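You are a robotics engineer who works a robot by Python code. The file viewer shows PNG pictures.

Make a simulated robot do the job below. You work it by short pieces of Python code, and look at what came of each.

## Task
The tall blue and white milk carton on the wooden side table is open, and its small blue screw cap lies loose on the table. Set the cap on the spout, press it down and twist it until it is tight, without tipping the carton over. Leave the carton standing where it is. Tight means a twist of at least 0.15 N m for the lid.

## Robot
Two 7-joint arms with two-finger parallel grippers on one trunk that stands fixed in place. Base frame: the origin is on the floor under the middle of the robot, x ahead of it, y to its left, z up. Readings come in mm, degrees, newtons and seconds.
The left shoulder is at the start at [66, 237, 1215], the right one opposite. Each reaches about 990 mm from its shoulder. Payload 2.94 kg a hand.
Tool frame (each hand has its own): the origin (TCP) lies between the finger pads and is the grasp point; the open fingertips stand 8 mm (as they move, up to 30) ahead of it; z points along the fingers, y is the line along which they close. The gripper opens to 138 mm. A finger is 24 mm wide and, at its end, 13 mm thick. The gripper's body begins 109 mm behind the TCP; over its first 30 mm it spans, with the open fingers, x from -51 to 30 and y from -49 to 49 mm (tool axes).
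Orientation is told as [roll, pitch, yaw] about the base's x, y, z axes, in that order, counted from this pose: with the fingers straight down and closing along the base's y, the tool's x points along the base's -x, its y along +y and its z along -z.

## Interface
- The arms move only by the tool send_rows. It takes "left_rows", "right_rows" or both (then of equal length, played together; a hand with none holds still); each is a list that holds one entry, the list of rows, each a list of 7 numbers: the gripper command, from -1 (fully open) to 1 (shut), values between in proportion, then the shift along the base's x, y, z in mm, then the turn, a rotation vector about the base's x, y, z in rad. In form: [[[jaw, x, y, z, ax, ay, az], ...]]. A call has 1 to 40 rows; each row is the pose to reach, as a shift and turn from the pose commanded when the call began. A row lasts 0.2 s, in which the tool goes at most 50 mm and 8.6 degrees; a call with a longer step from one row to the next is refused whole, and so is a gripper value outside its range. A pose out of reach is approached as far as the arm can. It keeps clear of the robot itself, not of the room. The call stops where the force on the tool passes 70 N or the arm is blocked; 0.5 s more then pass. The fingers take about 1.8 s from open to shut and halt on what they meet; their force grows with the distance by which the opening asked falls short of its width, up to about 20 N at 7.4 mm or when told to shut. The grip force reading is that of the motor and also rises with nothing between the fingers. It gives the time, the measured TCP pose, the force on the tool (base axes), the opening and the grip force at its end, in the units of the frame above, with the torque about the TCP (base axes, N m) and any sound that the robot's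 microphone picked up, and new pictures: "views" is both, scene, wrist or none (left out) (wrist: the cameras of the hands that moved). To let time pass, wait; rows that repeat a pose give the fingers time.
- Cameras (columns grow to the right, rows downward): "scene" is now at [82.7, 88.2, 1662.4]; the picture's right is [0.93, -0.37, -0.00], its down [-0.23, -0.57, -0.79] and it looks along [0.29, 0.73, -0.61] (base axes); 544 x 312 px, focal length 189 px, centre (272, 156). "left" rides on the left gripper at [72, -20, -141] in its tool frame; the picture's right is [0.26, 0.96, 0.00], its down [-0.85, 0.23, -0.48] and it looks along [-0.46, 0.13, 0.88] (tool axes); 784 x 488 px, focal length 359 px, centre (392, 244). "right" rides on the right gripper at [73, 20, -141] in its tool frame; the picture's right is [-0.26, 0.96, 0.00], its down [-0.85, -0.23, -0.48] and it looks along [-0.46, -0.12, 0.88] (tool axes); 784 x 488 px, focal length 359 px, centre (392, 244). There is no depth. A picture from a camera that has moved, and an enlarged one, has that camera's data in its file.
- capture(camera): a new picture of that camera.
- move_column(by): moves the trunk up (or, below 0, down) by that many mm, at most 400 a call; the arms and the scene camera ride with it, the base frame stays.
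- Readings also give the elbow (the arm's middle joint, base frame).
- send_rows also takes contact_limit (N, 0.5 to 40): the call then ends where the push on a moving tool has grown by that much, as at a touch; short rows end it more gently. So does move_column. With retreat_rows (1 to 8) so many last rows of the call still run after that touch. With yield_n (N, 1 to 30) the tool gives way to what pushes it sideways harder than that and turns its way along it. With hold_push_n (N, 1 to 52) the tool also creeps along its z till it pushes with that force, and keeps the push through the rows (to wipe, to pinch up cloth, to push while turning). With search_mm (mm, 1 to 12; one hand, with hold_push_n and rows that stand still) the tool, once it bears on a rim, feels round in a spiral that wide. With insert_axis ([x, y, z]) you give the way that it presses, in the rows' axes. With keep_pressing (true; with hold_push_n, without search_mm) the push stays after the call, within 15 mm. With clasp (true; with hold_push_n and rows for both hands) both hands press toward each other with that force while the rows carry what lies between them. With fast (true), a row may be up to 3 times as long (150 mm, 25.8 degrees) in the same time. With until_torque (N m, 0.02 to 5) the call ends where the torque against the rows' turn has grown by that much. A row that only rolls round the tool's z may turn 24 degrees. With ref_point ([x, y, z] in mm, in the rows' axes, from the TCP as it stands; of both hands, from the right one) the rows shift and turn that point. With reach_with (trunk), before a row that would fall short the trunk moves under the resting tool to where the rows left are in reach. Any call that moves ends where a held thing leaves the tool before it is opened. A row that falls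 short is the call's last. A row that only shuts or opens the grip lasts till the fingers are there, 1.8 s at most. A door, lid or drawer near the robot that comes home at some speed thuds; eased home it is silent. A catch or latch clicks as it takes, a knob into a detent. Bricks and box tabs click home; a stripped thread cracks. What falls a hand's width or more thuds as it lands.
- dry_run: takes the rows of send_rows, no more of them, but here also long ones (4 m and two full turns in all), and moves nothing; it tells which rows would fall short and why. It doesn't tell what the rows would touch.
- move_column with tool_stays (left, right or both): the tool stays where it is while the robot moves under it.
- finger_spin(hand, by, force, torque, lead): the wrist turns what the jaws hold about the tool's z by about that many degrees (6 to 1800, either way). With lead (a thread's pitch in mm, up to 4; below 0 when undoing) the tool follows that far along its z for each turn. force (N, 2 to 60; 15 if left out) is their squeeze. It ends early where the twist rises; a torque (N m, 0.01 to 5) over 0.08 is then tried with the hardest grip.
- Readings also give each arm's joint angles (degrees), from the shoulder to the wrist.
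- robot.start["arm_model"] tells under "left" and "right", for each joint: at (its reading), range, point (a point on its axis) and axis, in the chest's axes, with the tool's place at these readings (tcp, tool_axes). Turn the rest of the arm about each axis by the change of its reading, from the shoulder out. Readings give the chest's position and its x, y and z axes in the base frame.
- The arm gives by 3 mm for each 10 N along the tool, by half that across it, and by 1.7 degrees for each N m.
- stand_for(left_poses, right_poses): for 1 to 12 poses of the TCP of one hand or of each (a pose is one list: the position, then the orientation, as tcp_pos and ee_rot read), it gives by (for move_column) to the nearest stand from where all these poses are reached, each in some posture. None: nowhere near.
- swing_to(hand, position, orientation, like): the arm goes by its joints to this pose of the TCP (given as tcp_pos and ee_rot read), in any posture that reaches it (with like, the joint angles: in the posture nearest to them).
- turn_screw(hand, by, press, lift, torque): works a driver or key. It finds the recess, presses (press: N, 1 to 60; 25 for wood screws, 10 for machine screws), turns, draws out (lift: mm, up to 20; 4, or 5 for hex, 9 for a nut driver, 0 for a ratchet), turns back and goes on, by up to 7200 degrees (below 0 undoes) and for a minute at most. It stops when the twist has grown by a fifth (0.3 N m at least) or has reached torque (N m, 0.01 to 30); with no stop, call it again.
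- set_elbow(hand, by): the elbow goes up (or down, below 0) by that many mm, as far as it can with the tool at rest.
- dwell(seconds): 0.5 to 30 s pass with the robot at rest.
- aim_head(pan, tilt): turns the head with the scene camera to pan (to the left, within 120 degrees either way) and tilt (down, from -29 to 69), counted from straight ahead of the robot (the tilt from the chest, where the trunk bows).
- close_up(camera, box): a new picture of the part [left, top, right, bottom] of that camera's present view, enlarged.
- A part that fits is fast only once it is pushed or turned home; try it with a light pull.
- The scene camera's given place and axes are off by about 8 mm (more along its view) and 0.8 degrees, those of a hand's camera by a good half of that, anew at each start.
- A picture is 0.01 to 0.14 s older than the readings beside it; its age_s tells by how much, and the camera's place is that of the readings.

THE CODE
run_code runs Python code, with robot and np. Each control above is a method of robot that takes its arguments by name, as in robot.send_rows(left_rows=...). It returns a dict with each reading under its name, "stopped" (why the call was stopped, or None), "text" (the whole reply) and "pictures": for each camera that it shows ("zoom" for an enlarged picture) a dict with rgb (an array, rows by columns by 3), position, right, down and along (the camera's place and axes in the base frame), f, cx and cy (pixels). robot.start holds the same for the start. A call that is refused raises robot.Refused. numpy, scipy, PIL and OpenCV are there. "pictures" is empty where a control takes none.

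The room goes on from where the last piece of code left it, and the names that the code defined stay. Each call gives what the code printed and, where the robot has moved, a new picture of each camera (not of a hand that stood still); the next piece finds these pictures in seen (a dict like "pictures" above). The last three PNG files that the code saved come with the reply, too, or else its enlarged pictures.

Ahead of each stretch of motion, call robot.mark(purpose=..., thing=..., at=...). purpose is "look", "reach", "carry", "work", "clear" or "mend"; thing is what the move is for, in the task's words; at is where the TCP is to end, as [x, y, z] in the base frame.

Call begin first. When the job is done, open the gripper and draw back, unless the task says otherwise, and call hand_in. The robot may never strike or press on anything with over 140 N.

Request:
begin()

```text
The code runs in /workdir/runs/start0.
clock: 0.0
left_tcp_pos: [78.0, 563.0, 1322.6]
left_ee_rot: [0.0, 0.0, 0.0]
left_ft_force: [0.0, -0.3, 0.6]
left_wrist_torque: [-0.01, 0.02, -0.05]
left_finger_gap: 137.9
left_grasp_force: 0.0
left_joint angles: [146.4, 33.1, 57.1, 111.3, 27.5, 94.2, 42.9]
left_elbow: [271.6, 269.2, 1528.4]
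right_tcp_pos: [509.6, 22.4, 1240.8]
right_ee_rot: [0.0, 0.1, 0.1]
right_ft_force: [1.0, 0.2, 0.7]
right_wrist_torque: [-0.03, 0.03, 0.0]
right_finger_gap: 137.8
right_grasp_force: 0.1
right_joint angles: [118.0, 37.9, -69.5, 71.5, -66.8, 107.9, -115.7]
right_elbow: [402.7, -286.6, 1378.6]
trunk travel left (down, up): [-350.0, 384.0]
chest position: [31.3, 0.4, 1178.4]
chest axes: [[0.9963, 0.0004, -0.0854], [-0.0004, 1.0, -0.0002], [0.0854, 0.0003, 0.9963]]
head pan, tilt: [68.0, 37.9]
at 0 s; pictures: scene, right, left
```

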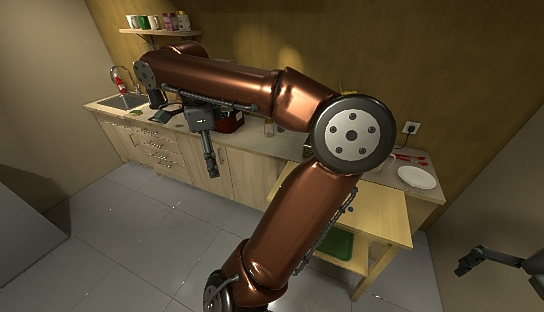

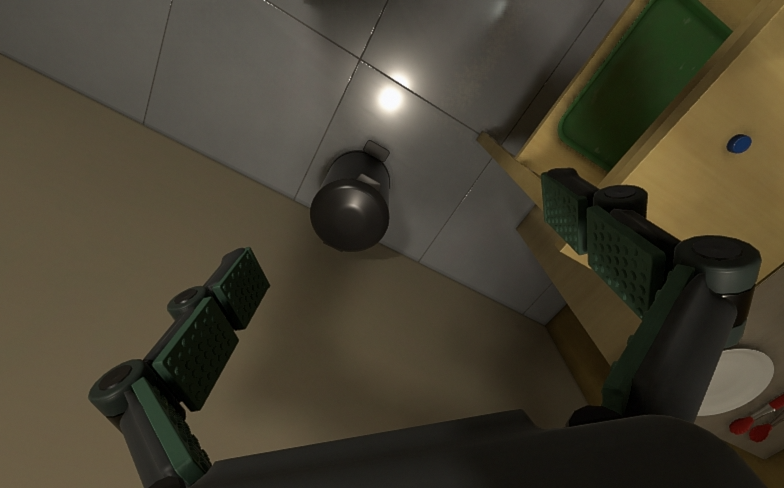

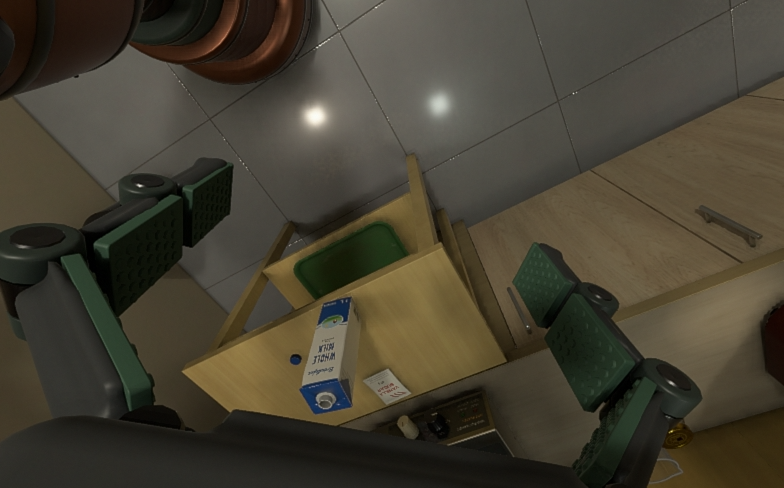

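```python
import json
from PIL import Image
S=robot.start
print(S.keys())
for k,p in S['pictures'].items():
    print(k,{a:(np.round(b,4).tolist() if a!='rgb' else b.shape) for a,b in p.items() if not isinstance(b,str)})
print(S['arm_model'])
z1=robot.close_up(camera='left',box=[260,280,420,430])
z2=robot.close_up(camera='right',box=[690,100,784,190])
z3=robot.close_up(camera='scene',box=[270,130,450,280])
```

```text
dict_keys(['stopped', 'text', 'clock', 'left_tcp_pos', 'left_ee_rot', 'left_ft_force', 'left_wrist_torque', 'left_finger_gap', 'left_grasp_force', 'left_joint angles', 'left_elbow', 'right_tcp_pos', 'right_ee_rot', 'right_ft_force', 'right_wrist_torque', 'right_finger_gap', 'right_grasp_force', 'right_joint angles', 'right_elbow', 'trunk travel left (down, up)', 'chest position', 'chest axes', 'head pan, tilt', 'pictures', 'arm_model'])
scene {'position': [82.7, 88.2, 1662.4], 'right': [0.9275, -0.3738, -0.0002], 'down': [-0.2296, -0.5694, -0.7893], 'along': [0.2949, 0.7322, -0.614], 'f': 188.8, 'cx': 272.0, 'cy': 156.0, 'age_s': 0.051, 'rgb': (312, 544, 3)}
right {'position': [436.5, 42.5, 1384.3], 'right': [0.2615, 0.9652, -0.0002], 'down': [0.8485, -0.2297, 0.4767], 'along': [0.46, -0.1248, -0.8791], 'f': 358.8, 'cx': 392.0, 'cy': 244.0, 'age_s': 0.05, 'rgb': (488, 784, 3)}
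left {'position': [4.5, 542.1, 1463.5], 'right': [-0.2613, 0.9653, -0.0001], 'down': [0.8482, 0.2296, 0.4772], 'along': [0.4606, 0.1245, -0.8788], 'f': 358.8, 'cx': 392.0, 'cy': 244.0, 'age_s': 0.05, 'rgb': (488, 784, 3)}
{'left': {'at': [146.36, 33.15, 57.08, 111.32, 27.48, 94.21, 42.88], 'range': [[-66.0, 170.0], [-23.0, 147.0], [-147.0, 147.0], [2.0, 144.0], [-164.0, 164.0], [-115.0, 115.0], [-172.0, 172.0]], 'point': [[19.7, 174.7, 0.1], [31.8, 236.8, 38.4], [91.6, 239.7, 133.4], [212.7, 269.9, 366.0], [140.5, 354.2, 396.2], [12.4, 561.7, 402.7], [17.1, 561.8, 347.9]], 'axis': [[0.0001, -0.9553, -0.2957], [-0.8327, -0.1639, 0.529], [-0.5324, -0.026, -0.8461], [-0.6162, -0.6735, 0.4084], [0.7343, -0.6787, -0.0114], [-0.6781, -0.7326, -0.0588], [-0.0853, -0.001, 0.9964]], 'slides': [False, False, False, False, False, False, False], 'tcp': [34.3, 562.0, 146.7], 'tool_axes': [[-0.9964, 0.0002, -0.0853], [0.0001, 1.0, 0.001], [0.0853, 0.001, -0.9964]]}, 'right': {'at': [118.03, 37.94, -69.54, 71.49, -66.8, 107.91, -115.69], 'range': [[-66.0, 170.0], [-23.0, 147.0], [-147.0, 147.0], [2.0, 144.0], [-164.0, 164.0], [-115.0, 115.0], [-172.0, 172.0]], 'point': [[19.7, -175.2, 0.0], [38.9, -239.7, 30.7], [131.7, -263.1, 89.6], [352.0, -286.9, 233.0], [418.0, -208.2, 284.8], [449.4, 21.7, 360.2], [454.1, 21.8, 305.4]], 'axis': [[-0.0001, -0.9554, 0.2953], [0.4701, -0.2607, -0.8432], [0.8253, -0.2087, 0.5247], [-0.5498, -0.0853, 0.8309], [0.3841, 0.8576, 0.3422], [-0.8984, 0.4327, -0.076], [0.0847, 0.001, -0.9964]], 'slides': [False, False, False, False, False, False, False], 'tcp': [471.2, 22.0, 104.1], 'tool_axes': [[-0.9964, -0.001, -0.0847], [-0.001, 1.0, 0.0009], [0.0847, 0.001, -0.9964]]}}
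at 0 s; pictures: 002_zoom.png, 003_zoom.png, 004_zoom.png
```

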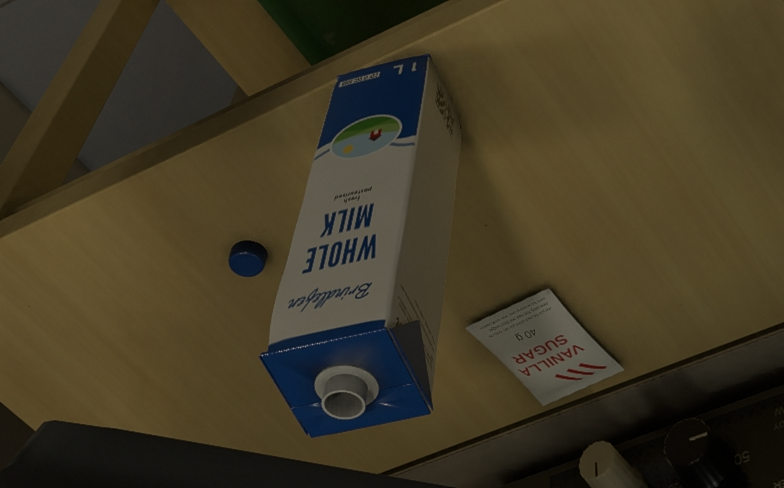

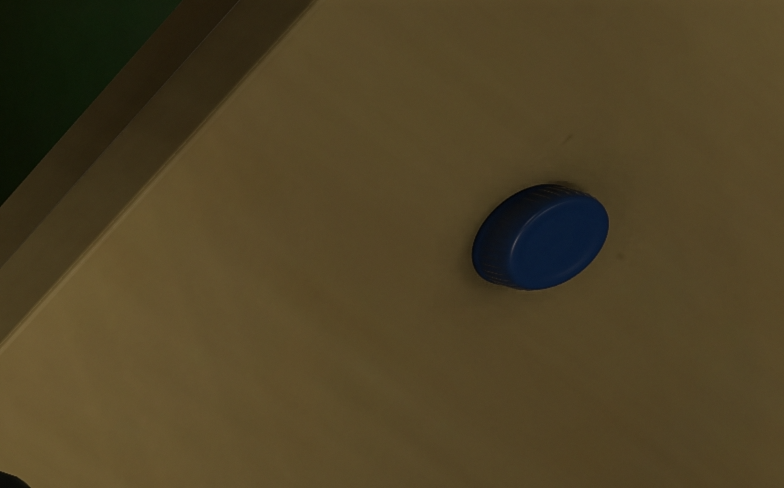

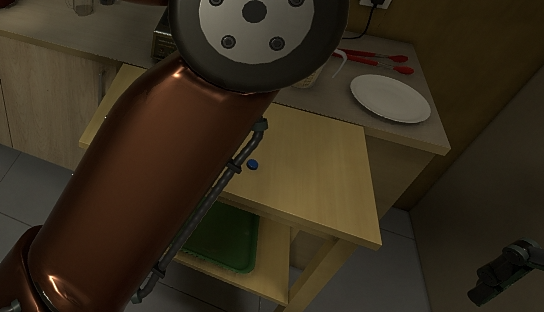

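```python
def ray(p,u,v):
    d=np.array(p['along'])+np.array(p['right'])*(u-p['cx'])/p['f']+np.array(p['down'])*(v-p['cy'])/p['f']
    return np.array(p['position'],float),d/np.linalg.norm(d)
def tri(rays):
    A=np.zeros((3,3));b=np.zeros(3)
    for o,d in rays:
        M=np.eye(3)-np.outer(d,d);A+=M;b+=M@o
    x=np.linalg.solve(A,b)
    return x,[round(float(np.linalg.norm((np.eye(3)-np.outer(d,d))@(x-o))),1) for o,d in rays]
def onz(p,u,v,z):
    o,d=ray(p,u,v);return o+d*(z-o[2])/d[2]
def proj(p,X):
    d=np.array(X,float)-np.array(p['position']);w=d@np.array(p['along'])
    return np.array([p['cx']+p['f']*(d@np.array(p['right']))/w,p['cy']+p['f']*(d@np.array(p['down']))/w])
Z1=z1['pictures']['zoom'];Z2=z2['pictures']['zoom'];Z3=z3['pictures']['zoom']
print(tri([ray(Z1,247,261),ray(Z2,558,241)]))
print(tri([ray(Z1,247,261),ray(Z2,558,241),ray(Z3,253,164)]))
L0=S['pictures']['left'];R0=S['pictures']['right'];S0=S['pictures']['scene']
print('corner',tri([ray(L0,182,371),ray(R0,560,250),ray(Z3,381,245)]))
z4=robot.close_up(camera='left',box=[295,365,365,420])
z5=robot.close_up(camera='left',box=[170,220,530,444])
Image.fromarray(np.clip(z4['pictures']['zoom']['rgb']*2.0,0,255).astype('uint8')).save('a.png')
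Image.fromarray(np.clip(z5['pictures']['zoom']['rgb']*1.5,0,255).astype('uint8')).save('b.png')
```

```text
(array([680.06595918, 493.12875693, 861.81986225]), [4.6, 4.6])
(array([679.51597917, 491.96235997, 860.44439151]), [2.9, 6.4, 3.6])
corner (array([792.87783722, 234.27801111, 854.55097696]), [3.1, 6.4, 3.3])
at 0 s; pictures: a.png, b.png
```

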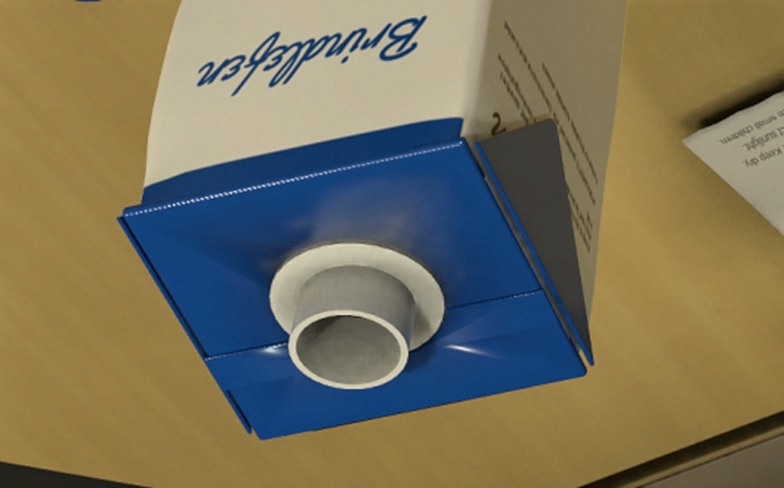

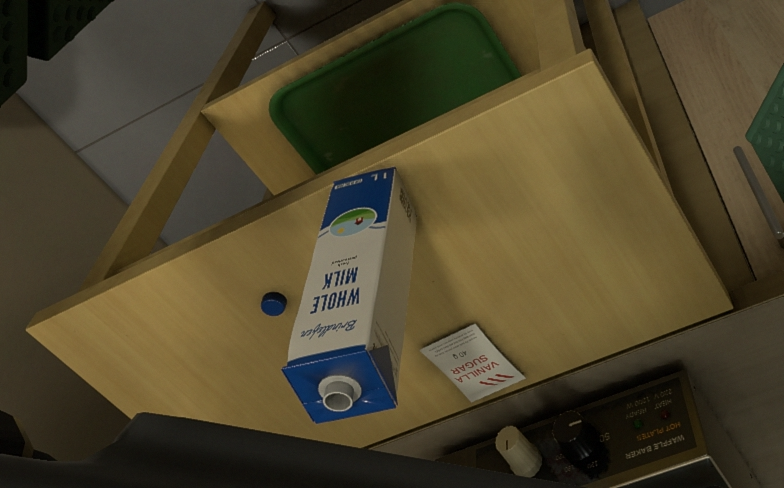

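```python
np.set_printoptions(precision=1,suppress=True)
Z4=z4['pictures']['zoom'];Z5=z5['pictures']['zoom']
zt=850
for n,uv in dict(fl=(337,76),fr=(430,55),br=(462,140)).items(): print(n,onz(Z1,*uv,zt))
for n,uv in dict(c1=(26,329),c2=(591,51),c3=(732,308)).items(): print(n,onz(Z5,*uv,zt))
for z in (1030,1050,1070,1090):
    print(z,[onz(Z4,*uv,z) for uv in [(122,214),(465,142),(587,374),(258,438)]], onz(Z4,357,300,z),onz(Z4,349,349,z+15))
print('sugar',onz(Z1,545,345,zt))
```

```text
fl [503.9 524.5 850. ]
fr [471.2 579.9 850. ]
br [535.5 615.9 850. ]
c1 [794.3 231.5 850. ]
c2 [299.6 721.3 850. ]
c3 [560.5 972.1 850. ]
1030 [array([ 555.1,  522.3, 1030. ]), array([ 517.1,  584.1, 1030. ]), array([ 577.9,  621.5, 1030. ]), array([ 615.6,  559.4, 1030. ])] [ 567.9  571.8 1030. ] [ 563.1  571.8 1045. ]
1050 [array([ 529.7,  523.2, 1050. ]), array([ 493.4,  582.2, 1050. ]), array([ 551.5,  617.8, 1050. ]), array([ 587.4,  558.6, 1050. ])] [ 541.9  570.5 1050. ] [ 536.4  570.4 1065. ]
1070 [array([ 504.3,  524.1, 1070. ]), array([ 469.8,  580.2, 1070. ]), array([ 525. ,  614.2, 1070. ]), array([ 559.2,  557.8, 1070. ])] [ 515.9  569.1 1070. ] [ 509.7  569.  1085. ]
1090 [array([ 478.9,  525.1, 1090. ]), array([ 446.1,  578.3, 1090. ]), array([ 498.5,  610.5, 1090. ]), array([ 531.1,  557. , 1090. ])] [ 489.9  567.7 1090. ] [ 483.   567.6 1105. ]
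sugar [715.9 721.7 850. ]
at 0 s; pictures: none, as the robot has not moved
```

```python
from scipy.spatial.transform import Rotation as Rot
R0m=np.diag([-1.,1,-1])
def rpy2R(r): return Rot.from_euler('xyz',r,degrees=True).as_matrix()@R0m
def R2rpy(R): return Rot.from_matrix(R@R0m.T).as_euler('xyz',degrees=True)
def sideR(h,t,camtop=True):
    h=np.radians(h);t=np.radians(t)
    z=np.array([np.cos(h)*np.cos(t),np.sin(h)*np.cos(t),-np.sin(t)])
    y=np.array([-np.sin(h),np.cos(h),0.])*(-1 if camtop else 1)
    return np.column_stack([np.cross(y,z),y,z])
for top in (True,False):
  for t in (0,15,30):
    R=sideR(31,t,top)
    for P in ([505,563,1010],):
        r=robot.stand_for(right_poses=[list(P)+R2rpy(R).tolist()])
        print(top,t,R2rpy(R),r['text'])
print(robot.stand_for(left_poses=[[680,492,858,0,0,0],[514,569,1090,0,0,0]])['text'])
```

```text
solution.py:74: UserWarning: Gimbal lock detected. Setting third angle to zero since it is not possible to uniquely determine all angles.
True 0 [149.  90.   0.] by: None
True 15 [   0.   75. -149.] by: -200.0
True 30 [   0.   60. -149.] by: None
False 0 [ 31. -90.   0.] by: None
False 15 [ -0. -75.  31.] by: -200.0
False 30 [  0. -60.  31.] by: None
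by: -200.0
at 0 s; pictures: scene
```

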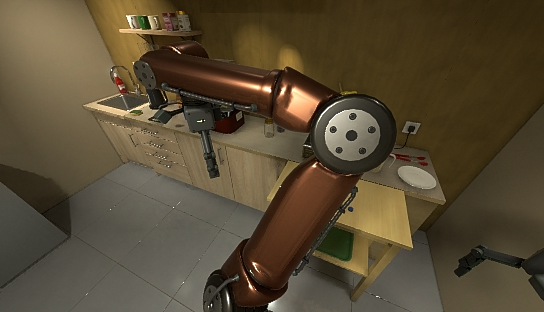

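```python
import warnings; warnings.filterwarnings('ignore')
for top in (True,False):
  for t in (5,10,15,20,25):
    out=[]
    for P in ([505,563,960],[505,563,1010],[505,563,1040],[514,569,1010]):
        R=sideR(31,t,top)
        out.append(robot.stand_for(right_poses=[list(P)+R2rpy(R).tolist()])['by'])
    print(top,t,out)
for yaw in (-120,-90,-60,-30,0,30,60,90,120,150,180):
    print(yaw,robot.stand_for(left_poses=[[680,492,858,0,0,yaw]])['by'],robot.stand_for(left_poses=[[514,569,1090,0,0,yaw]])['by'])
```

```text
True 5 [None, -200.0, -200.0, None]
True 10 [None, -200.0, -200.0, None]
True 15 [None, -200.0, None, None]
True 20 [None, None, None, None]
True 25 [None, None, None, None]
False 5 [None, -200.0, -200.0, None]
False 10 [None, -200.0, -200.0, None]
False 15 [None, -200.0, None, None]
False 20 [None, None, None, None]
False 25 [None, None, None, None]
-120 -300.0 0.0
-90 -300.0 0.0
-60 -300.0 0.0
-30 -300.0 0.0
0 -300.0 0.0
30 -300.0 0.0
60 -300.0 0.0
90 -300.0 0.0
120 -300.0 0.0
150 -300.0 0.0
180 -300.0 0.0
at 0 s; pictures: scene
```

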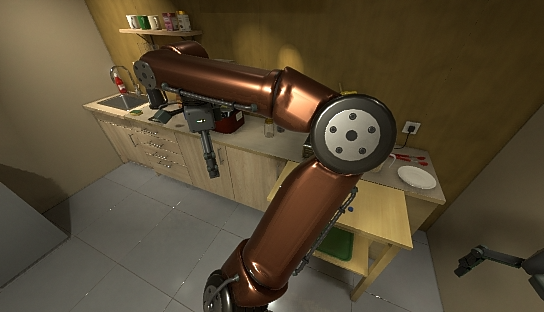

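```python
from scipy.optimize import least_squares
AM=S['arm_model']
def fk(h,q,cp,ca,full=False):
    m=AM[h];Rm=np.eye(3);t=np.zeros(3);pts=[]
    for i in range(7):
        p=np.array(m['point'][i]);a=np.array(m['axis'][i]);a=a/np.linalg.norm(a)
        pts.append(Rm@p+t)
        Ri=Rot.from_rotvec(a*np.radians(q[i]-m['at'][i])).as_matrix()
        t=Rm@(p-Ri@p)+t;Rm=Rm@Ri
    C=np.array(ca).T
    P=C@(Rm@np.array(m['tcp'])+t)+np.array(cp);Rt=C@Rm@np.array(m['tool_axes']).T
    if full: return P,Rt,[C@x+np.array(cp) for x in pts]
    return P,Rt
cp=S['chest position'];ca=S['chest axes']
for h in ('left','right'):
    P,Rt,pts=fk(h,S[h+'_joint angles'],cp,ca,True);print(P,R2rpy(Rt));print(np.array(pts))
def ik(h,P,R,q0,cp,ca,w=0.02):
    rg=np.array(AM[h]['range'])
    def f(q):
        p,r=fk(h,q,cp,ca)
        return np.r_[p-P,Rot.from_matrix(r@R.T).as_rotvec()*300,w*(q-q0)]
    s=least_squares(f,np.clip(q0,rg[:,0]+1,rg[:,1]-1),bounds=(rg[:,0],rg[:,1]))
    return s.x,np.linalg.norm(s.fun[:3]),np.linalg.norm(s.fun[3:6])/300*57.3
for dz in (0,-100,-200,-300):
    c=np.array(cp)+[0,0,dz]
    print(dz,'Lcap',ik('left',np.array([680,492,858.]),rpy2R([0,0,0]),np.array(S['left_joint angles']),c,ca))
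    print(dz,'Lsp',ik('left',np.array([514,569,1085.]),rpy2R([0,0,0]),np.array(S['left_joint angles']),c,ca))
    for top in (True,False):
        print(dz,'R',top,ik('right',np.array([505,563,1010.]),sideR(31,10,top),np.array(S['right_joint angles']),c,ca))
```

```text
[  78.1  562.6 1321.8] [ 0.1 -0.  -0. ]
[[  50.9  175.1 1176.8]
 [  66.2  237.2 1213.9]
 [ 133.8  240.1 1303.5]
 [ 274.2  270.1 1525. ]
 [ 204.9  354.5 1561.2]
 [  78.   562.1 1578.7]
 [  78.   562.2 1523.7]]
[ 509.4   23.  1241.7] [0.1 0.1 0.1]
[[  51.  -174.8 1176.8]
 [  72.8 -239.3 1205.7]
 [ 170.3 -262.6 1256.4]
 [ 402.1 -286.1 1380.3]
 [ 472.2 -207.3 1426.3]
 [ 509.7   22.7 1498.7]
 [ 509.7   22.8 1443.7]]
0 Lcap (array([ 97.6,  12.6, 122.5,  72.4,  84.4,  75.8, 115. ]), np.float64(0.011035510223511033), np.float64(0.001327075672824707))
0 Lsp (array([115.6,  16.9, 105.2,  98.8,  70.3,  90. ,  88.7]), np.float64(0.005734480394389948), np.float64(0.0006738231000890438))
0 R True (array([ 109.7,  -23. , -103.1,   59.3,   15.7,  -59.7,  -60.8]), np.float64(40.8324631397611), np.float64(5.460561088799064))
0 R False (array([ 110.8,  -23. ,  -80.3,   53.3, -164. ,   58.8,  -83.8]), np.float64(42.93208674464406), np.float64(5.786699753776653))
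-100 Lcap (array([104.3,  13.4, 116.5,  73.9,  80.2,  83.9, 115.1]), np.float64(0.010729238928714082), np.float64(0.001413368678554172))
-100 Lsp (array([120. ,  20.1,  96.3,  90.1,  64.9, 100.1,  91.4]), np.float64(0.0064636620955564345), np.float64(0.000824247866117911))
-100 R True (array([ 127.5,  -23. , -102.2,   57.9,   33. ,  -57.7,  -60.8]), np.float64(20.049777939459776), np.float64(2.642816727828967))
-100 R False (array([ 124. ,  -23. ,  -76.7,   47. , -152.1,   58.2,  -87.7]), np.float64(24.08880747542426), np.float64(3.178624798606812))
-200 Lcap (array([109.9,  16.1, 110. ,  70.2,  76.3,  92.7, 116.8]), np.float64(0.012304821032961195), np.float64(0.0017485022908540955))
-200 Lsp (array([124.7,  25.9,  88.9,  76.2,  62. , 110.5,  95.7]), np.float64(0.00960379243665184), np.float64(0.0013002677306925235))
-200 R True (array([ 137.7,  -23. ,  -77. ,   35.5, -134.7,   53.9,   84.5]), np.float64(9.953494671490795), np.float64(1.2542259097232213))
-200 R False (array([ 137.8,  -23. ,  -77.1,   35.5, -134.5,   53.8,  -95.4]), np.float64(9.954614648678241), np.float64(1.253462389492105))
-300 Lcap (array([114.7,  21.5, 104. ,  60.2,  73.7, 102. , 120.8]), np.float64(0.017860865456033354), np.float64(0.0026461726956330195))
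-300 Lsp (array([138.1,  37.4,  96.7,  51.2,  50.7, 115. , 110.6]), np.float64(0.030212132595642836), np.float64(0.005244747832242689))
-300 R True (array([ 147.1,  -23. ,  -77.3,   21.5, -116.7,   49.6,   69.7]), np.float64(6.192065310978017), np.float64(0.7460363654926566))
-300 R False (array([ 147.2,  -23. ,  -77.5,   21.5, -116.5,   49.6, -110.3]), np.float64(6.196040308604431), np.float64(0.7458236527267725))
at 0 s; pictures: none, as the robot has not moved
```

```python
r=robot.dry_run(left_rows=[[[0,300,-50,-20,0,0,0.2],[0,602,-71,-100,0,0,0.5],[0,602,-71,-300,0,0,0.5],[0,602,-71,-445,0,0,0.5]]])
print(r['text'])
# sizes
a=onz(Z1,229,260,858);b=onz(Z1,266,258,858);print('cap d',np.linalg.norm(a-b))
a=onz(Z4,289,349,1083);b=onz(Z4,409,349,1083);print('spout d',np.linalg.norm(a-b))
a=onz(Z4,270,295,1071);b=onz(Z4,445,303,1071);print('flange d',np.linalg.norm(a-b))
for dz in (0,-200):
  c=np.array(cp)+[0,0,dz]
  for P in ([680,492,1200+dz],[680,492,880],[514,569,1115]):
    q,e,_=ik('left',np.array(P,float),rpy2R([0,0,31]),np.array(S['left_joint angles']),c,ca)
    print(dz,P,q,round(e,1),fk('left',q,c,ca,True)[2][3])
```

```text
every row is in reach
cap d 26.797258443986426
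spout d 21.550284691005942
flange d 31.94067081303382
0 [680, 492, 1200] [115.9  24.8 100.2  53.3  74.8 107.  154.4] 0.0 [ 418.9  271.2 1348.1]
0 [680, 492, 880] [ 98.8  12.3 120.5  73.2  84.2  78.1 145.8] 0.0 [ 449.7  225.3 1205.2]
0 [514, 569, 1115] [114.3  16.9  99.5  96.9  70.8  96.  119.3] 0.0 [ 428.4  223.8 1325.6]
-200 [680, 492, 1000] [115.9  24.8 100.2  53.3  74.8 107.  154.4] 0.0 [ 418.9  271.2 1148.1]
-200 [680, 492, 880] [110.1  16.7 107.1  68.7  77.   95.8 148.1] 0.0 [ 437.8  230.6 1095.1]
-200 [514, 569, 1115] [125.1  28.2  85.3  70.8  63.2 115.  127.8] 0.0 [ 384.2  275.2 1212.9]
at 0 s; pictures: scene
```

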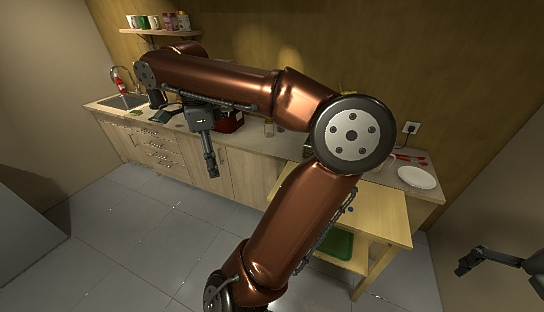

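```python
C0=np.array([514.5,569])
for hd in (31,35):
 for t in (5,10):
  for zz in (1020,1040):
    out=[]
    for back in (0,10,20,30,45):
        u=np.array([np.cos(np.radians(hd)),np.sin(np.radians(hd))])
        P=list(C0-back*u)+[zz]
        out.append(robot.stand_for(right_poses=[P+R2rpy(sideR(hd,t)).tolist()])['by'])
    print(hd,t,zz,out)
P=list(C0-15*np.array([.857,.515]))+[1040]
print(robot.stand_for(right_poses=[P+R2rpy(sideR(31,5)).tolist()],left_poses=[[514,569,1110,0,0,31]])['text'])
print(robot.stand_for(right_poses=[P+R2rpy(sideR(31,5)).tolist()]*2,left_poses=[[514,569,1110,0,0,31],[514,569,1140,0,0,31]])['text'])
```

```text
31 5 1020 [None, -200.0, -200.0, -200.0, -200.0]
31 5 1040 [-200.0, -200.0, -200.0, -200.0, -200.0]
31 10 1020 [None, -200.0, -200.0, -200.0, -200.0]
31 10 1040 [None, -200.0, -200.0, -200.0, -100.0]
35 5 1020 [-200.0, -200.0, -200.0, -200.0, -200.0]
35 5 1040 [-200.0, -200.0, -200.0, -200.0, -200.0]
35 10 1020 [-200.0, -200.0, -200.0, -200.0, -200.0]
35 10 1040 [-200.0, -100.0, -100.0, -100.0, -100.0]
by: -200.0
by: -200.0
at 0 s; pictures: scene
```

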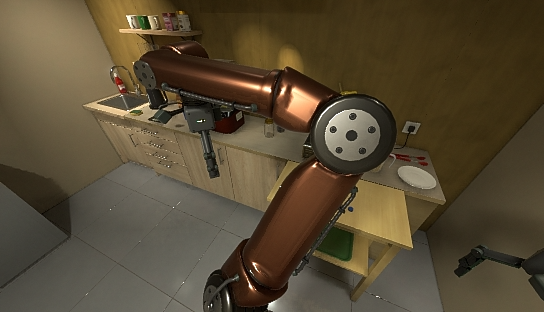

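```python
from scipy.interpolate import CubicSpline, PchipInterpolator
from scipy.spatial.transform import Slerp, RotationSpline
ST=dict(S)
def upd(r):
    for k,v in r.items():
        if k not in('pictures','text'): ST[k]=v
    return r
def pose(h): return np.array(ST[h+'_tcp_pos'],float),rpy2R(ST[h+'_ee_rot'])
def jaw(g): return float(np.clip(1-2*g/138,-1,1))
def path(h,wps,j0,j1,n=None,vmax=42,wmax=7.5,P0=None,Rs0=None,jfrac=(0,1)):
    """wps: list of (P,R); smooth eased rows from the present pose"""
    p0,r0=pose(h)
    if P0 is not None:p0=P0
    if Rs0 is not None:r0=Rs0
    Ps=np.array([p0]+[np.array(w[0],float) for w in wps]);Rs=Rot.from_matrix([r0]+[w[1] for w in wps])
    seg=[max(np.linalg.norm(Ps[i+1]-Ps[i])/vmax,np.degrees((Rs[i+1]*Rs[i].inv()).magnitude())/wmax,1e-3) for i in range(len(wps))]
    T=np.r_[0,np.cumsum(seg)];tot=T[-1];T=T/tot
    fp=PchipInterpolator(T,Ps) if len(wps)>1 else (lambda s:Ps[0]+s*(Ps[1]-Ps[0]))
    fr=Slerp(T,Rs)
    def gen(n):
        k=min(2.0,n/2);tt=np.arange(1,n+1);v=np.minimum(1,np.minimum(tt-0.5+0.3,n-tt+0.5+0.3)/k);s=np.cumsum(v)/v.sum()
        rows=[]
        for i,x in enumerate(np.clip(s,0,1)):
            jj=j0+(j1-j0)*np.clip(((i+1)/n-jfrac[0])/(jfrac[1]-jfrac[0]),0,1)
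            rows.append([float(jj)]+(fp(x)-p0).tolist()+(fr(x)*Rot.from_matrix(r0).inv()).as_rotvec().tolist())
        return rows
    def ok(rows):
        A=np.array([[0]*7]+rows);dp=np.linalg.norm(np.diff(A[:,1:4],axis=0),axis=1).max()
        Rr=Rot.from_rotvec(A[:,4:]);da=np.degrees((Rr[1:]*Rr[:-1].inv()).magnitude()).max()
        return dp<=min(49,vmax*1.15) and da<=min(8.5,wmax*1.13)
    if n: 
        rows=gen(n);assert ok(rows),'too fast';return rows
    n=max(2,int(tot))
    while not ok(gen(n)): n+=1
    return gen(n)
def show(r):
    print(r['text'])
rows=path('left',[([370,530,1305],rpy2R([0,0,15]))],-1,jaw(70))
print(len(rows),robot.dry_run(left_rows=[rows])['text'])
robot.mark(purpose='reach',thing='small blue screw cap',at=[680,492,880])
r=upd(robot.send_rows(left_rows=[rows],views='both'));show(r)
L1=r['pictures']['left'];S1=r['pictures']['scene']
```

```text
8 every row is in reach
clock: 2.2
left_tcp_pos: [369.0, 529.8, 1303.8]
left_ee_rot: [0.0, 0.0, 15.0]
left_ft_force: [-0.4, 0.2, -0.1]
left_wrist_torque: [-0.01, -0.02, 0.05]
left_finger_gap: 70.0
left_grasp_force: 0.1
left_joint angles: [137.7, 17.3, 85.7, 101.3, 44.1, 102.3, 94.8]
left_elbow: [340.1, 186.0, 1466.6]
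right_tcp_pos: [509.4, 21.9, 1240.5]
right_ee_rot: [0.0, 0.1, 0.1]
right_ft_force: [0.1, 0.3, 0.3]
right_wrist_torque: [0.03, -0.03, 0.01]
right_finger_gap: 137.8
right_grasp_force: 0.0
right_joint angles: [118.0, 38.0, -69.5, 71.6, -66.8, 107.9, -115.7]
right_elbow: [401.0, -287.5, 1383.0]
left joints allow a turn about the tool's z of: [300.0, -80.0]
trunk travel left (down, up): [-350.0, 384.0]
chest position: [31.3, 0.4, 1178.4]
chest axes: [[0.9963, 0.0, -0.0854], [0.0, 1.0, -0.0002], [0.0854, 0.0002, 0.9963]]
head pan, tilt: [68.0, 37.9]
at 2 s; pictures: scene, left
```

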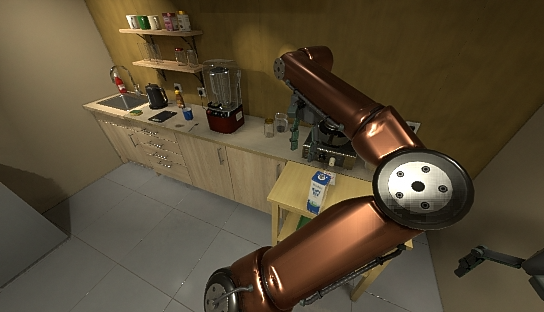

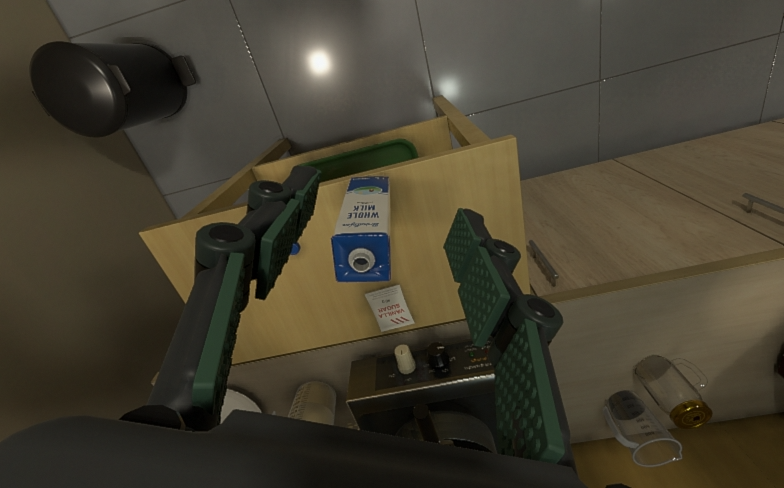

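```python
def zoom(cam,box,name=None,gain=1.6):
    z=robot.close_up(camera=cam,box=box)['pictures']['zoom']
    if name: Image.fromarray(np.clip(z['rgb']*float(gain),0,255).astype('uint8')).save(name)
    return z
Z6=zoom('left',[315,225,411,285],'a.png')
Z7=zoom('left',[270,165,470,290],'b.png')
Z8=zoom('scene',[280,160,370,220],'c.png')
```

```text
at 2 s; pictures: a.png, b.png, c.png
```

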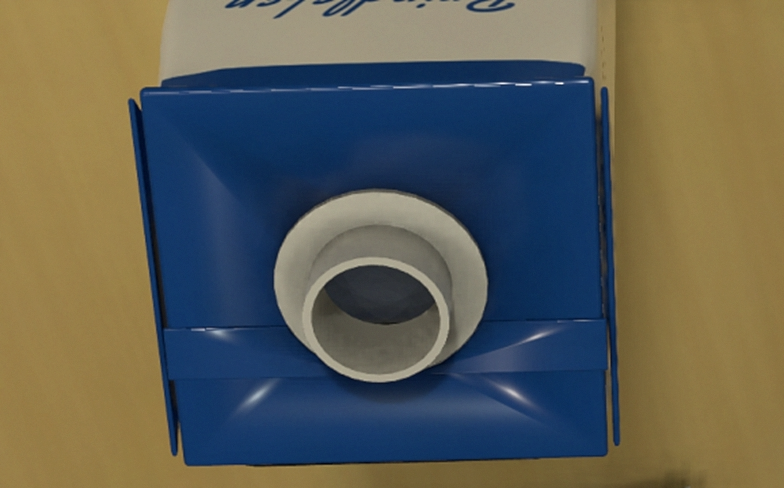

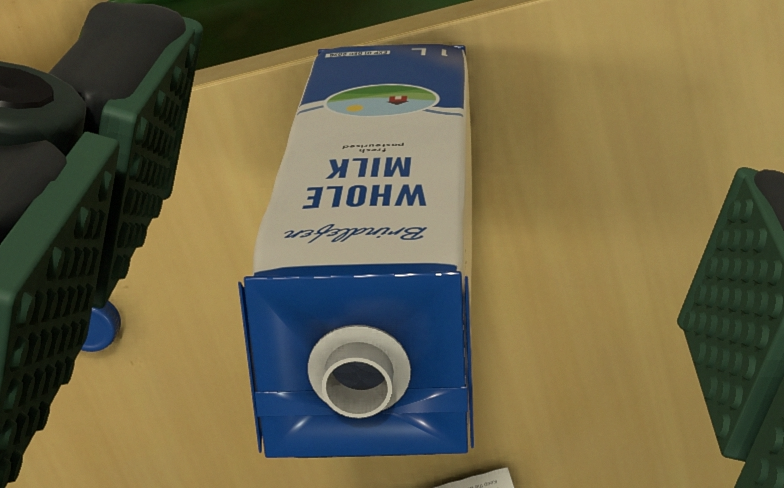

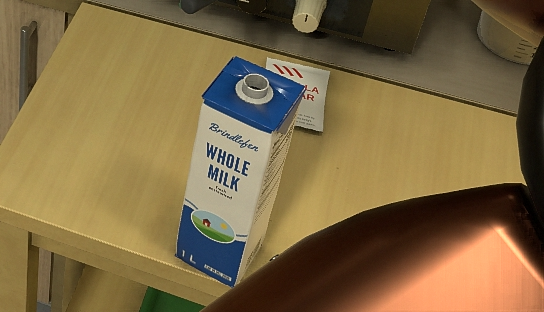

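```python
print('spout',tri([ray(Z4,349,349),ray(Z6,376,319)]),tri([ray(Z4,349,349),ray(Z6,376,319),ray(Z8,256,82)]))
print('flange',tri([ray(Z4,357,298),ray(Z6,381,281)]))
cs=[]
for a,b,c in [((124,213),(143,91),(274,132)),((465,141),(592,80),(203,98)),((586,374),(606,455),(235,57)),((259,438),(186,464),(305,87))]:
    x=tri([ray(Z4,*a),ray(Z6,*b)]);cs.append(x[0]);print(x,tri([ray(Z4,*a),ray(Z6,*b),ray(Z8,*c)]))
cs=np.array(cs);print(cs.mean(0))
for i in range(4):
    d=cs[(i+1)%4]-cs[i];print(np.linalg.norm(d),np.degrees(np.arctan2(d[1],d[0])))
print('base',tri([ray(Z1,337,76),ray(Z7,319,50),ray(Z8,232,286)]),tri([ray(Z1,430,55),ray(Z7,465,46),ray(Z8,176,256)]))
print('tab',tri([ray(Z5,26,329),ray(L1,139,232)]),tri([ray(Z5,591,51),ray(L1,516,138)]))
```

```text
spout (array([ 513.9,  571. , 1082.7]), [1.9, 1.9]) (array([ 517. ,  571. , 1078.3]), [1.9, 2.8, 1.7])
flange (array([ 513.8,  570.8, 1072.2]), [2.0, 2.0])
(array([ 503.6,  526.5, 1070.9]), [2.1, 2.1]) (array([ 507.2,  526. , 1065.4]), [2.3, 3.0, 2.1])
(array([ 469.8,  581.9, 1070.6]), [1.8, 1.8]) (array([ 472.9,  582. , 1065.7]), [1.9, 2.8, 1.8])
(array([ 524.2,  615.5, 1071.7]), [1.9, 1.9]) (array([ 527.4,  616. , 1066.7]), [2.0, 3.0, 2.5])
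(array([ 558. ,  560. , 1071.8]), [2.2, 2.2]) (array([ 562.3,  560. , 1066.4]), [2.2, 3.1, 2.0])
[ 513.9  571.  1071.3]
64.86967642563944 121.40035275439128
64.00795593605105 31.73583331271382
64.95608860661201 -58.6703560242489
63.924397470075974 -148.3418364987636
base (array([504.3, 526.8, 849.8]), [2.3, 2.5, 0.4]) (array([473.8, 581.7, 844.8]), [1.8, 3.1, 1.6])
tab (array([796.1, 233.2, 848.2]), [2.5, 2.5]) (array([309.9, 731.7, 832.8]), [5.3, 5.3])
at 2 s; pictures: none, as the robot has not moved
```

```python
rows=path('left',[([679,492,1180],rpy2R([0,0,31.5]))],jaw(70),jaw(52))
print(len(rows),robot.dry_run(left_rows=[rows])['text'])
robot.mark(purpose='reach',thing='small blue screw cap',at=[679,492,980])
r=upd(robot.send_rows(left_rows=[rows],views='wrist'));print(r['stopped'],r['left_tcp_pos'],r['left_joint angles'],r['left_elbow'])
L2=r['pictures']['left'];Image.fromarray(L2['rgb']).save('a.png')
Z9=zoom('left',[260,70,420,170],'b.png')
if r['stopped'] is None:
    r=upd(robot.move_column(by=-200));show(r)
```

```text
9 every row is in reach
None [679.6, 491.7, 1179.4] [116.2, 23.2, 103.8, 57.1, 72.3, 103.8, 153.6] [418.5, 261.2, 1347.0]
clock: 8.0
left_tcp_pos: [689.3, 493.1, 976.3]
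left_ee_rot: [0.0, 0.2, 31.3]
left_ft_force: [-1.0, -0.5, 0.7]
left_wrist_torque: [0.01, -0.12, -0.02]
left_finger_gap: 52.1
left_grasp_force: 0.0
left_joint angles: [121.7, 16.3, 84.4, 83.4, 78.7, 113.7, 133.1]
left_elbow: [504.4, 205.3, 1102.4]
right_tcp_pos: [519.0, 22.4, 1040.0]
right_ee_rot: [0.0, 0.4, 0.1]
right_ft_force: [-1.5, -0.9, -0.1]
right_wrist_torque: [-0.01, -0.08, 0.0]
right_finger_gap: 137.8
right_grasp_force: 0.0
right_joint angles: [123.8, 39.4, -54.6, 85.7, -69.2, 115.3, -97.8]
right_elbow: [487.4, -289.3, 1151.8]
trunk travel left (down, up): [-150.0, 584.0]
chest position: [123.6, 1.3, 979.1]
chest axes: [[0.9542, -0.0001, -0.2993], [0.0, 1.0, -0.0004], [0.2993, 0.0004, 0.9542]]
head pan, tilt: [68.0, 37.9]
the left hand was carried 11.0 mm aside
at 8 s; pictures: scene, right, left, a.png, b.png
```

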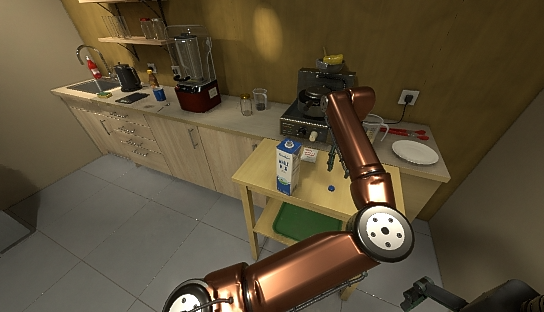

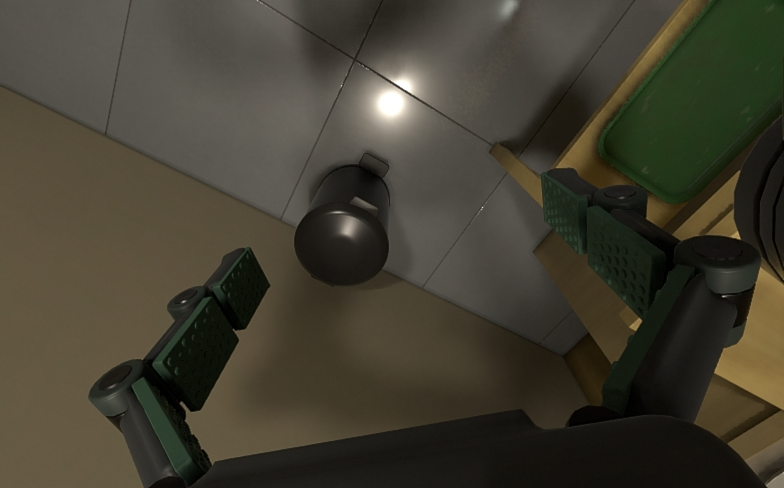

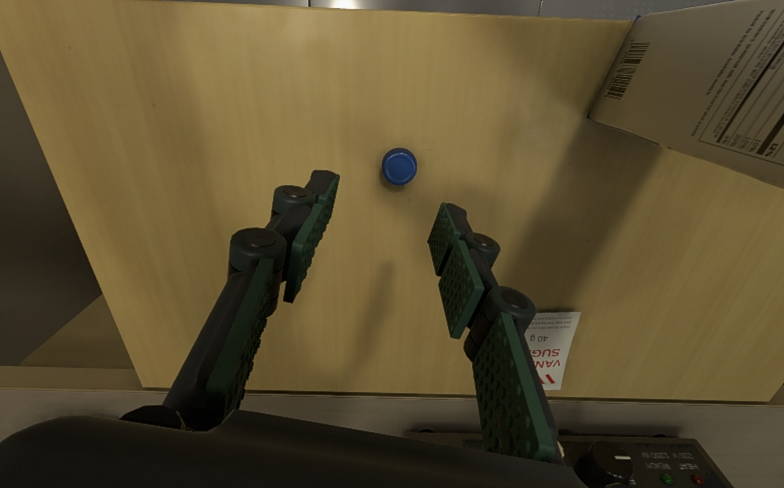

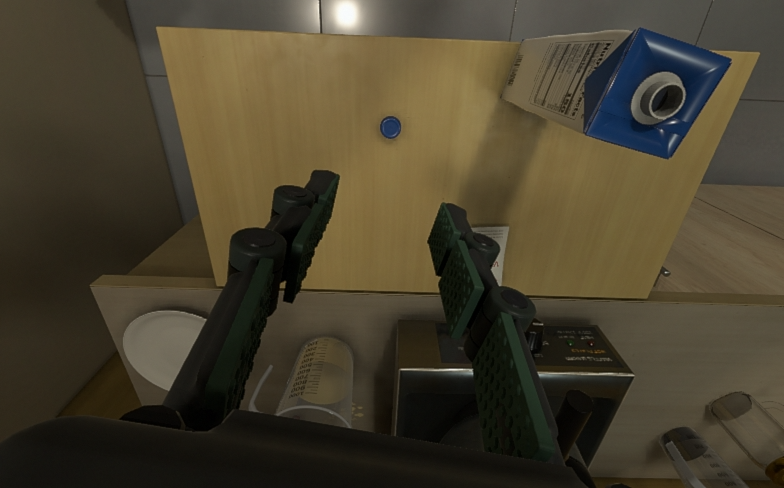

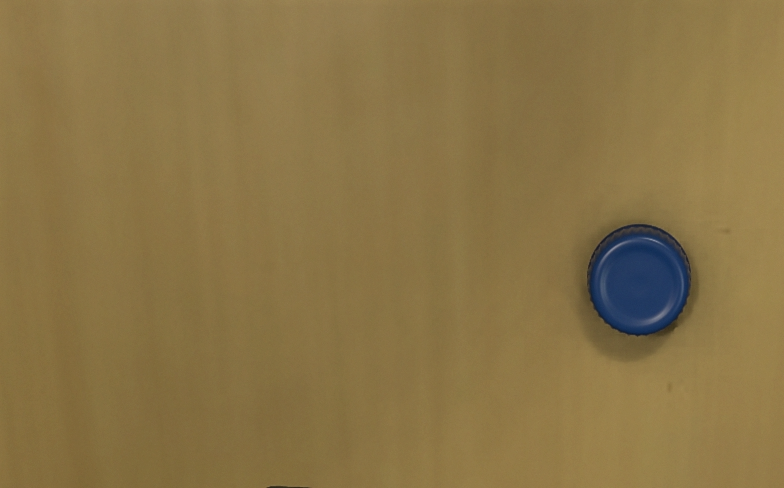

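```python
L3=seen['left'];S3=seen['scene']
Z10=zoom('left',[360,140,440,190],'a.png',1.8)
Z11=zoom('left',[280,150,490,281],'b.png',2.0)
Z12=zoom('scene',[265,130,365,200],'c.png',1.6)
print({k:L3[k] for k in('position','right','down','along')})
```

```text
{'position': array([ 637.6,  437.9, 1120.8]), 'right': array([-0.7,  0.7,  0. ]), 'down': array([0.6, 0.6, 0.5]), 'along': array([ 0.3,  0.3, -0.9])}
at 8 s; pictures: a.png, b.png, c.png
```

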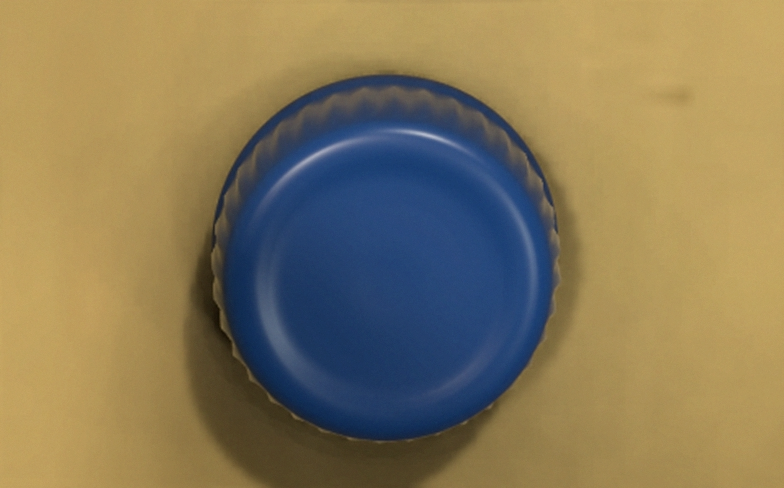

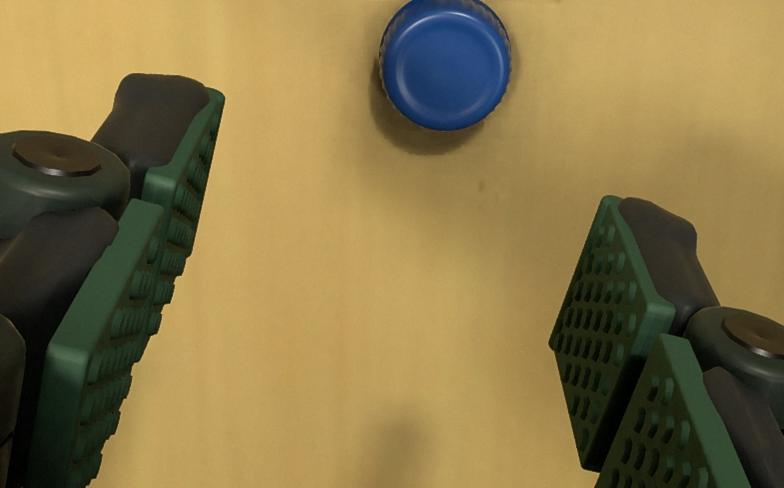

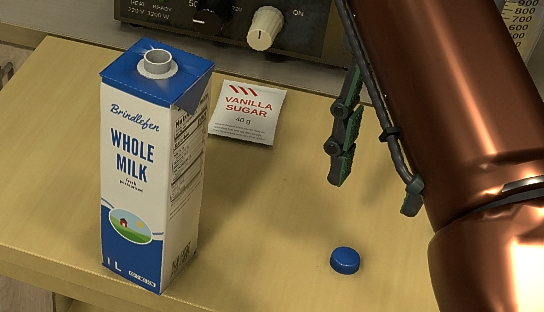

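```python
np.set_printoptions(precision=2,suppress=True)
P3,R3=pose('left')
def toolray(p,u,v,P,R):
    o,d=ray(p,u,v);return R.T@(o-P),R.T@d
for uv,y in [((224,95),-26.05),((604,197),26.05),((549,346),26.05),((181,177),-26.05),((657,309),26.05),((582,468),26.05)]:
    o,d=toolray(Z11,*uv,P3,R3)
    print(uv,'on y',o+d*(y-o[1])/d[1],'on x=+-12',o+d*(12-o[0])/d[0],o+d*(-12-o[0])/d[0])
obs={'spout':[(Z4,349,349),(Z6,376,319),(L2,665.7,100)],
'c1':[(Z4,124,213),(Z6,143,91),(L2,639.5,28)],
'c2':[(Z4,465,141),(Z6,592,80),(L2,731,58)],
'c3':[(Z4,586,374),(Z6,606,455),(L2,669.5,158)],
'c4':[(Z4,259,438),(Z6,186,464),(L2,585,133)],
'cap':[(Z1,246.5,262),(Z9,639,285),(Z10,388,283)],
't1':[(Z5,26,329),(L1,139,232),(L2,157,27)],
't2':[(Z5,591,51),(L1,516.5,138),(L2,759.5,52)],
'b1':[(Z1,337,76),(Z7,319,50),(L2,523,39),(L3,637,17)]}
for k,v in obs.items(): print(k,tri([ray(*a) for a in v]))
def corr(p,x):
    A=np.column_stack([p['right'],p['down'],p['along']]);q=dict(p)
    B=A@Rot.from_rotvec(np.radians(x[3:6])).as_matrix()
    q['position']=np.array(p['position'])+A@x[:3];q['right'],q['down'],q['along']=B.T
    return q
keys=list(obs)
def res(x):
    out=[]
    for i,k in enumerate(keys):
        X=x[6+3*i:9+3*i]
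        for p,u,v in obs[k]:
            out+=list((proj(corr(p,x),X)-[u,v])*358.8/p['f']/0.6)
    tz,tx=x[-2:]
    for uv,Xt in [((224,95),(tx,-26.05,tz)),((604,197),(tx,26.05,tz)),((549,346),(-tx,26.05,tz))]:
        out+=list((proj(corr(Z11,x),P3+R3@np.array(Xt))-uv)*358.8/Z11['f']/1.0)
    return np.r_[out,x[:3]/3,x[3:6]/0.4]
x0=np.r_[np.zeros(6),np.concatenate([tri([ray(*a) for a in obs[k]])[0] for k in keys]),25,12]
s=least_squares(res,x0);XL=s.x[:6];print(XL,s.x[-2:],np.sqrt(np.mean(s.fun**2)))
for i,k in enumerate(keys):print(k,s.x[6+3*i:9+3*i])
```

```text
(224, 95) on y [ 40.9  -26.05 -49.69] on x=+-12 [ 12.   -31.17  34.54] [-12.   -35.41 104.47]
(604, 197) on y [ 9.01 26.05 41.8 ] on x=+-12 [12.   23.9  33.16] [-12.    41.19 102.55]
(549, 346) on y [-17.41  26.05  42.43] on x=+-12 [ 12.    11.03 -18.06] [-12.    23.29  31.3 ]
(181, 177) on y [ 43.52 -26.05 -72.89] on x=+-12 [ 12.   -32.12   2.51] [-12.   -36.74  59.91]
(657, 309) on y [12.08 26.05 -1.45] on x=+-12 [12.   26.11 -1.25] [-12.    44.27  54.68]
(582, 468) on y [-14.43  26.05   3.05] on x=+-12 [ 12.    12.09 -41.3 ] [-12.    24.77  -1.04]
spout (array([ 518.02,  572.76, 1079.18]), [3.4, 1.6, 2.7])
c1 (array([ 507.13,  528.07, 1067.72]), [3.7, 1.3, 3.2])
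c2 (array([ 472.69,  583.54, 1067.85]), [3.1, 1.3, 2.6])
c3 (array([ 527.88,  617.58, 1068.92]), [3.3, 1.4, 2.9])
c4 (array([ 562.59,  561.65, 1068.16]), [3.6, 1.7, 2.6])
cap (array([685.35, 495.66, 854.92]), [5.4, 2.4, 3.1])
t1 (array([804.91, 230.73, 839.7 ]), [4.0, 1.8, 2.8])
t2 (array([308.84, 732.22, 839.07]), [7.9, 3.4, 4.6])
b1 (array([507.17, 529.41, 847.  ]), [5.0, 1.2, 2.0, 3.3])
[ 2.45  3.99  2.08  0.14  0.34 -0.61] [25.26 11.86] 1.0425720313942404
spout [ 517.82  579.3  1078.73]
c1 [ 507.6  534.5 1067.6]
c2 [ 472.27  589.31 1067.77]
c3 [ 527.1   624.48 1068.46]
c4 [ 562.63  568.76 1067.39]
cap [686.44 503.55 853.93]
t1 [807.4  241.17 841.43]
t2 [306.99 735.57 841.75]
b1 [507.46 535.28 846.51]
at 8 s; pictures: none, as the robot has not moved
```

```python
np.set_printoptions(precision=1,suppress=True)
cp=ST['chest position'];ca=ST['chest axes']
for h in('left','right'): 
    P,Rt,pts=fk(h,ST[h+'_joint angles'],cp,ca,True);print(h,P,pts[1],pts[3],pts[5])
def ikfix(h,P,R,q0,j,val,cp,ca):
    def f(q):
        p,r=fk(h,q,cp,ca)
        return np.r_[p-P,Rot.from_matrix(r@R.T).as_rotvec()*300,10*(q[j]-val)]
    s=least_squares(f,q0);return s.x,np.linalg.norm(s.fun)
for zz in (1110,1135):
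  q=np.array(ST['left_joint angles'],float)
  for v in (100,85,70,55,40,25,10):
    q,e=ikfix('left',np.array([517,578,zz]),rpy2R([0,0,31.5]),q,2,v,cp,ca)
    print(zz,q,round(e,1),fk('left',q,cp,ca,True)[2][3])
u=np.array([np.cos(np.radians(31.5)),np.sin(np.radians(31.5)),0])
for zz in (1030,980):
  q=np.array([137.7,-15,-77,45.5,-134.7,53.9,84.5])
  for v in (-130,-110,-90,-70,-50,-30):
    q,e=ikfix('right',np.array([517,578,zz])-15*u,sideR(31.5,5),q,2,v,cp,ca)
    print(zz,q,round(e,1),fk('right',q,cp,ca,True)[2][3],fk('right',q,cp,ca,True)[2][5])
```

```text
left [689.4 493.1 978.2] [169.7 240.1 998.1] [ 531.8  205.7 1092.4] [ 690.6  494.1 1235.2]
right [ 519.1   22.7 1042.1] [ 169.4 -237.8  998.9] [ 513.6 -287.  1141.2] [ 520.8   22.6 1299.1]
1110 [161.4  31.  100.   83.7  35.7  94.5 130.4] 0.0 [ 381.2  252.6 1314.2]
1110 [146.7  28.2  85.   86.   49.6 105.7 117.9] 0.0 [ 448.2  246.  1253.4]
1110 [132.   29.9  70.   87.3  61.2 119.9 107.6] 0.0 [ 496.6  272.2 1181.4]
1110 [117.4  36.3  55.   87.9  72.  136.7  98.8] 0.0 [ 517.6  329.1 1108.6]
1110 [103.5  47.8  40.   87.8  84.1 156.4  91.6] 0.0 [ 500.4  412.2 1049. ]
1110 [ 91.4  63.5  25.1  88.4  98.3 177.7  86.6] 9.8 [ 441.1  500.5 1023.6]
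1110 [ 85.2  77.5  10.   86.8  91.3 197.7  64.2] 0.0 [ 376.7  552.6 1037.5]
1135 [163.2  32.5 100.   78.9  33.8  97.4 132.6] 0.0 [ 370.2  261.  1321.3]
1135 [149.5  29.7  85.   81.4  47.7 107.5 120.3] 0.0 [ 434.5  253.  1267.9]
1135 [135.6  31.2  70.   82.8  59.6 120.4 110. ] 0.0 [ 483.5  275.5 1203. ]
1135 [121.9  37.1  55.   83.5  70.7 136.  101.2] 0.0 [ 508.2  326.7 1136.2]
1135 [109.1  47.5  40.   83.5  82.9 153.9  94.1] 0.0 [ 499.1  401.6 1079.8]
1135 [ 96.1  67.6  25.   78.3 140.3 171.6 126.6] 0.0 [ 424.9  511.1 1053.7]
1135 [ 95.1  79.4  10.   64.4 208.6 160.9 180. ] 0.0 [ 371.6  548.  1074.6]
1030 [ 187.3  -31.4 -130.    37.2  -67.    38.8   98. ] 0.0 [ 183.2  116.6 1142.5] [ 285.9  436.3 1052.4]
1030 [ 176.7  -27.3 -110.    36.7  -95.4   48.5   99.7] 0.0 [ 224.7  108.4 1148.9] [ 285.9  436.3 1052.4]
1030 [ 165.1  -24.7  -90.    38.5 -121.2   58.2   96.7] 0.0 [ 270.    99.9 1140.3] [ 285.9  436.3 1052.4]
1030 [ 151.6  -24.5  -70.    42.  -146.4   67.1   89.3] 0.0 [ 315.5   92.5 1110. ] [ 285.9  436.3 1052.4]
1030 [ 135.9  -27.9  -50.    47.  -172.5   73.6   77.1] 0.0 [ 347.7   89.4 1051.1] [ 285.9  436.3 1052.4]
1030 [ 117.9  -36.7  -30.    52.8 -200.6   73.9   60. ] 0.0 [339.9  95.5 968.2] [ 285.9  436.3 1052.3]
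980 [ 186.3  -35.4 -130.    37.4  -71.5   39.5  104.7] 0.0 [ 182.   125.1 1116.9] [ 285.9  436.3 1002.4]
980 [ 174.3  -30.8 -110.    37.4 -100.8   49.9  105.5] 0.0 [ 227.1  116.6 1124.7] [ 285.9  436.3 1002.4]
980 [ 160.9  -27.7  -90.    39.8 -127.7   60.2  101.2] 0.0 [ 277.3  106.4 1114.3] [ 285.9  436.3 1002.4]
980 [ 145.1  -27.2  -70.    44.1 -154.3   69.3   91.7] 0.0 [ 326.5   96.  1076.3] [ 285.9  436.3 1002.4]
980 [ 125.8  -31.   -50.    50.  -182.7   74.5   76.5] 0.0 [ 353.9   89.5 1002.2] [ 285.9  436.3 1002.4]
980 [ 102.   -42.4  -30.    56.1 -214.4   70.1   55.7] 0.0 [318.1  94.7 905.8] [ 285.9  436.3 1002.3]
at 8 s; pictures: none, as the robot has not moved
```

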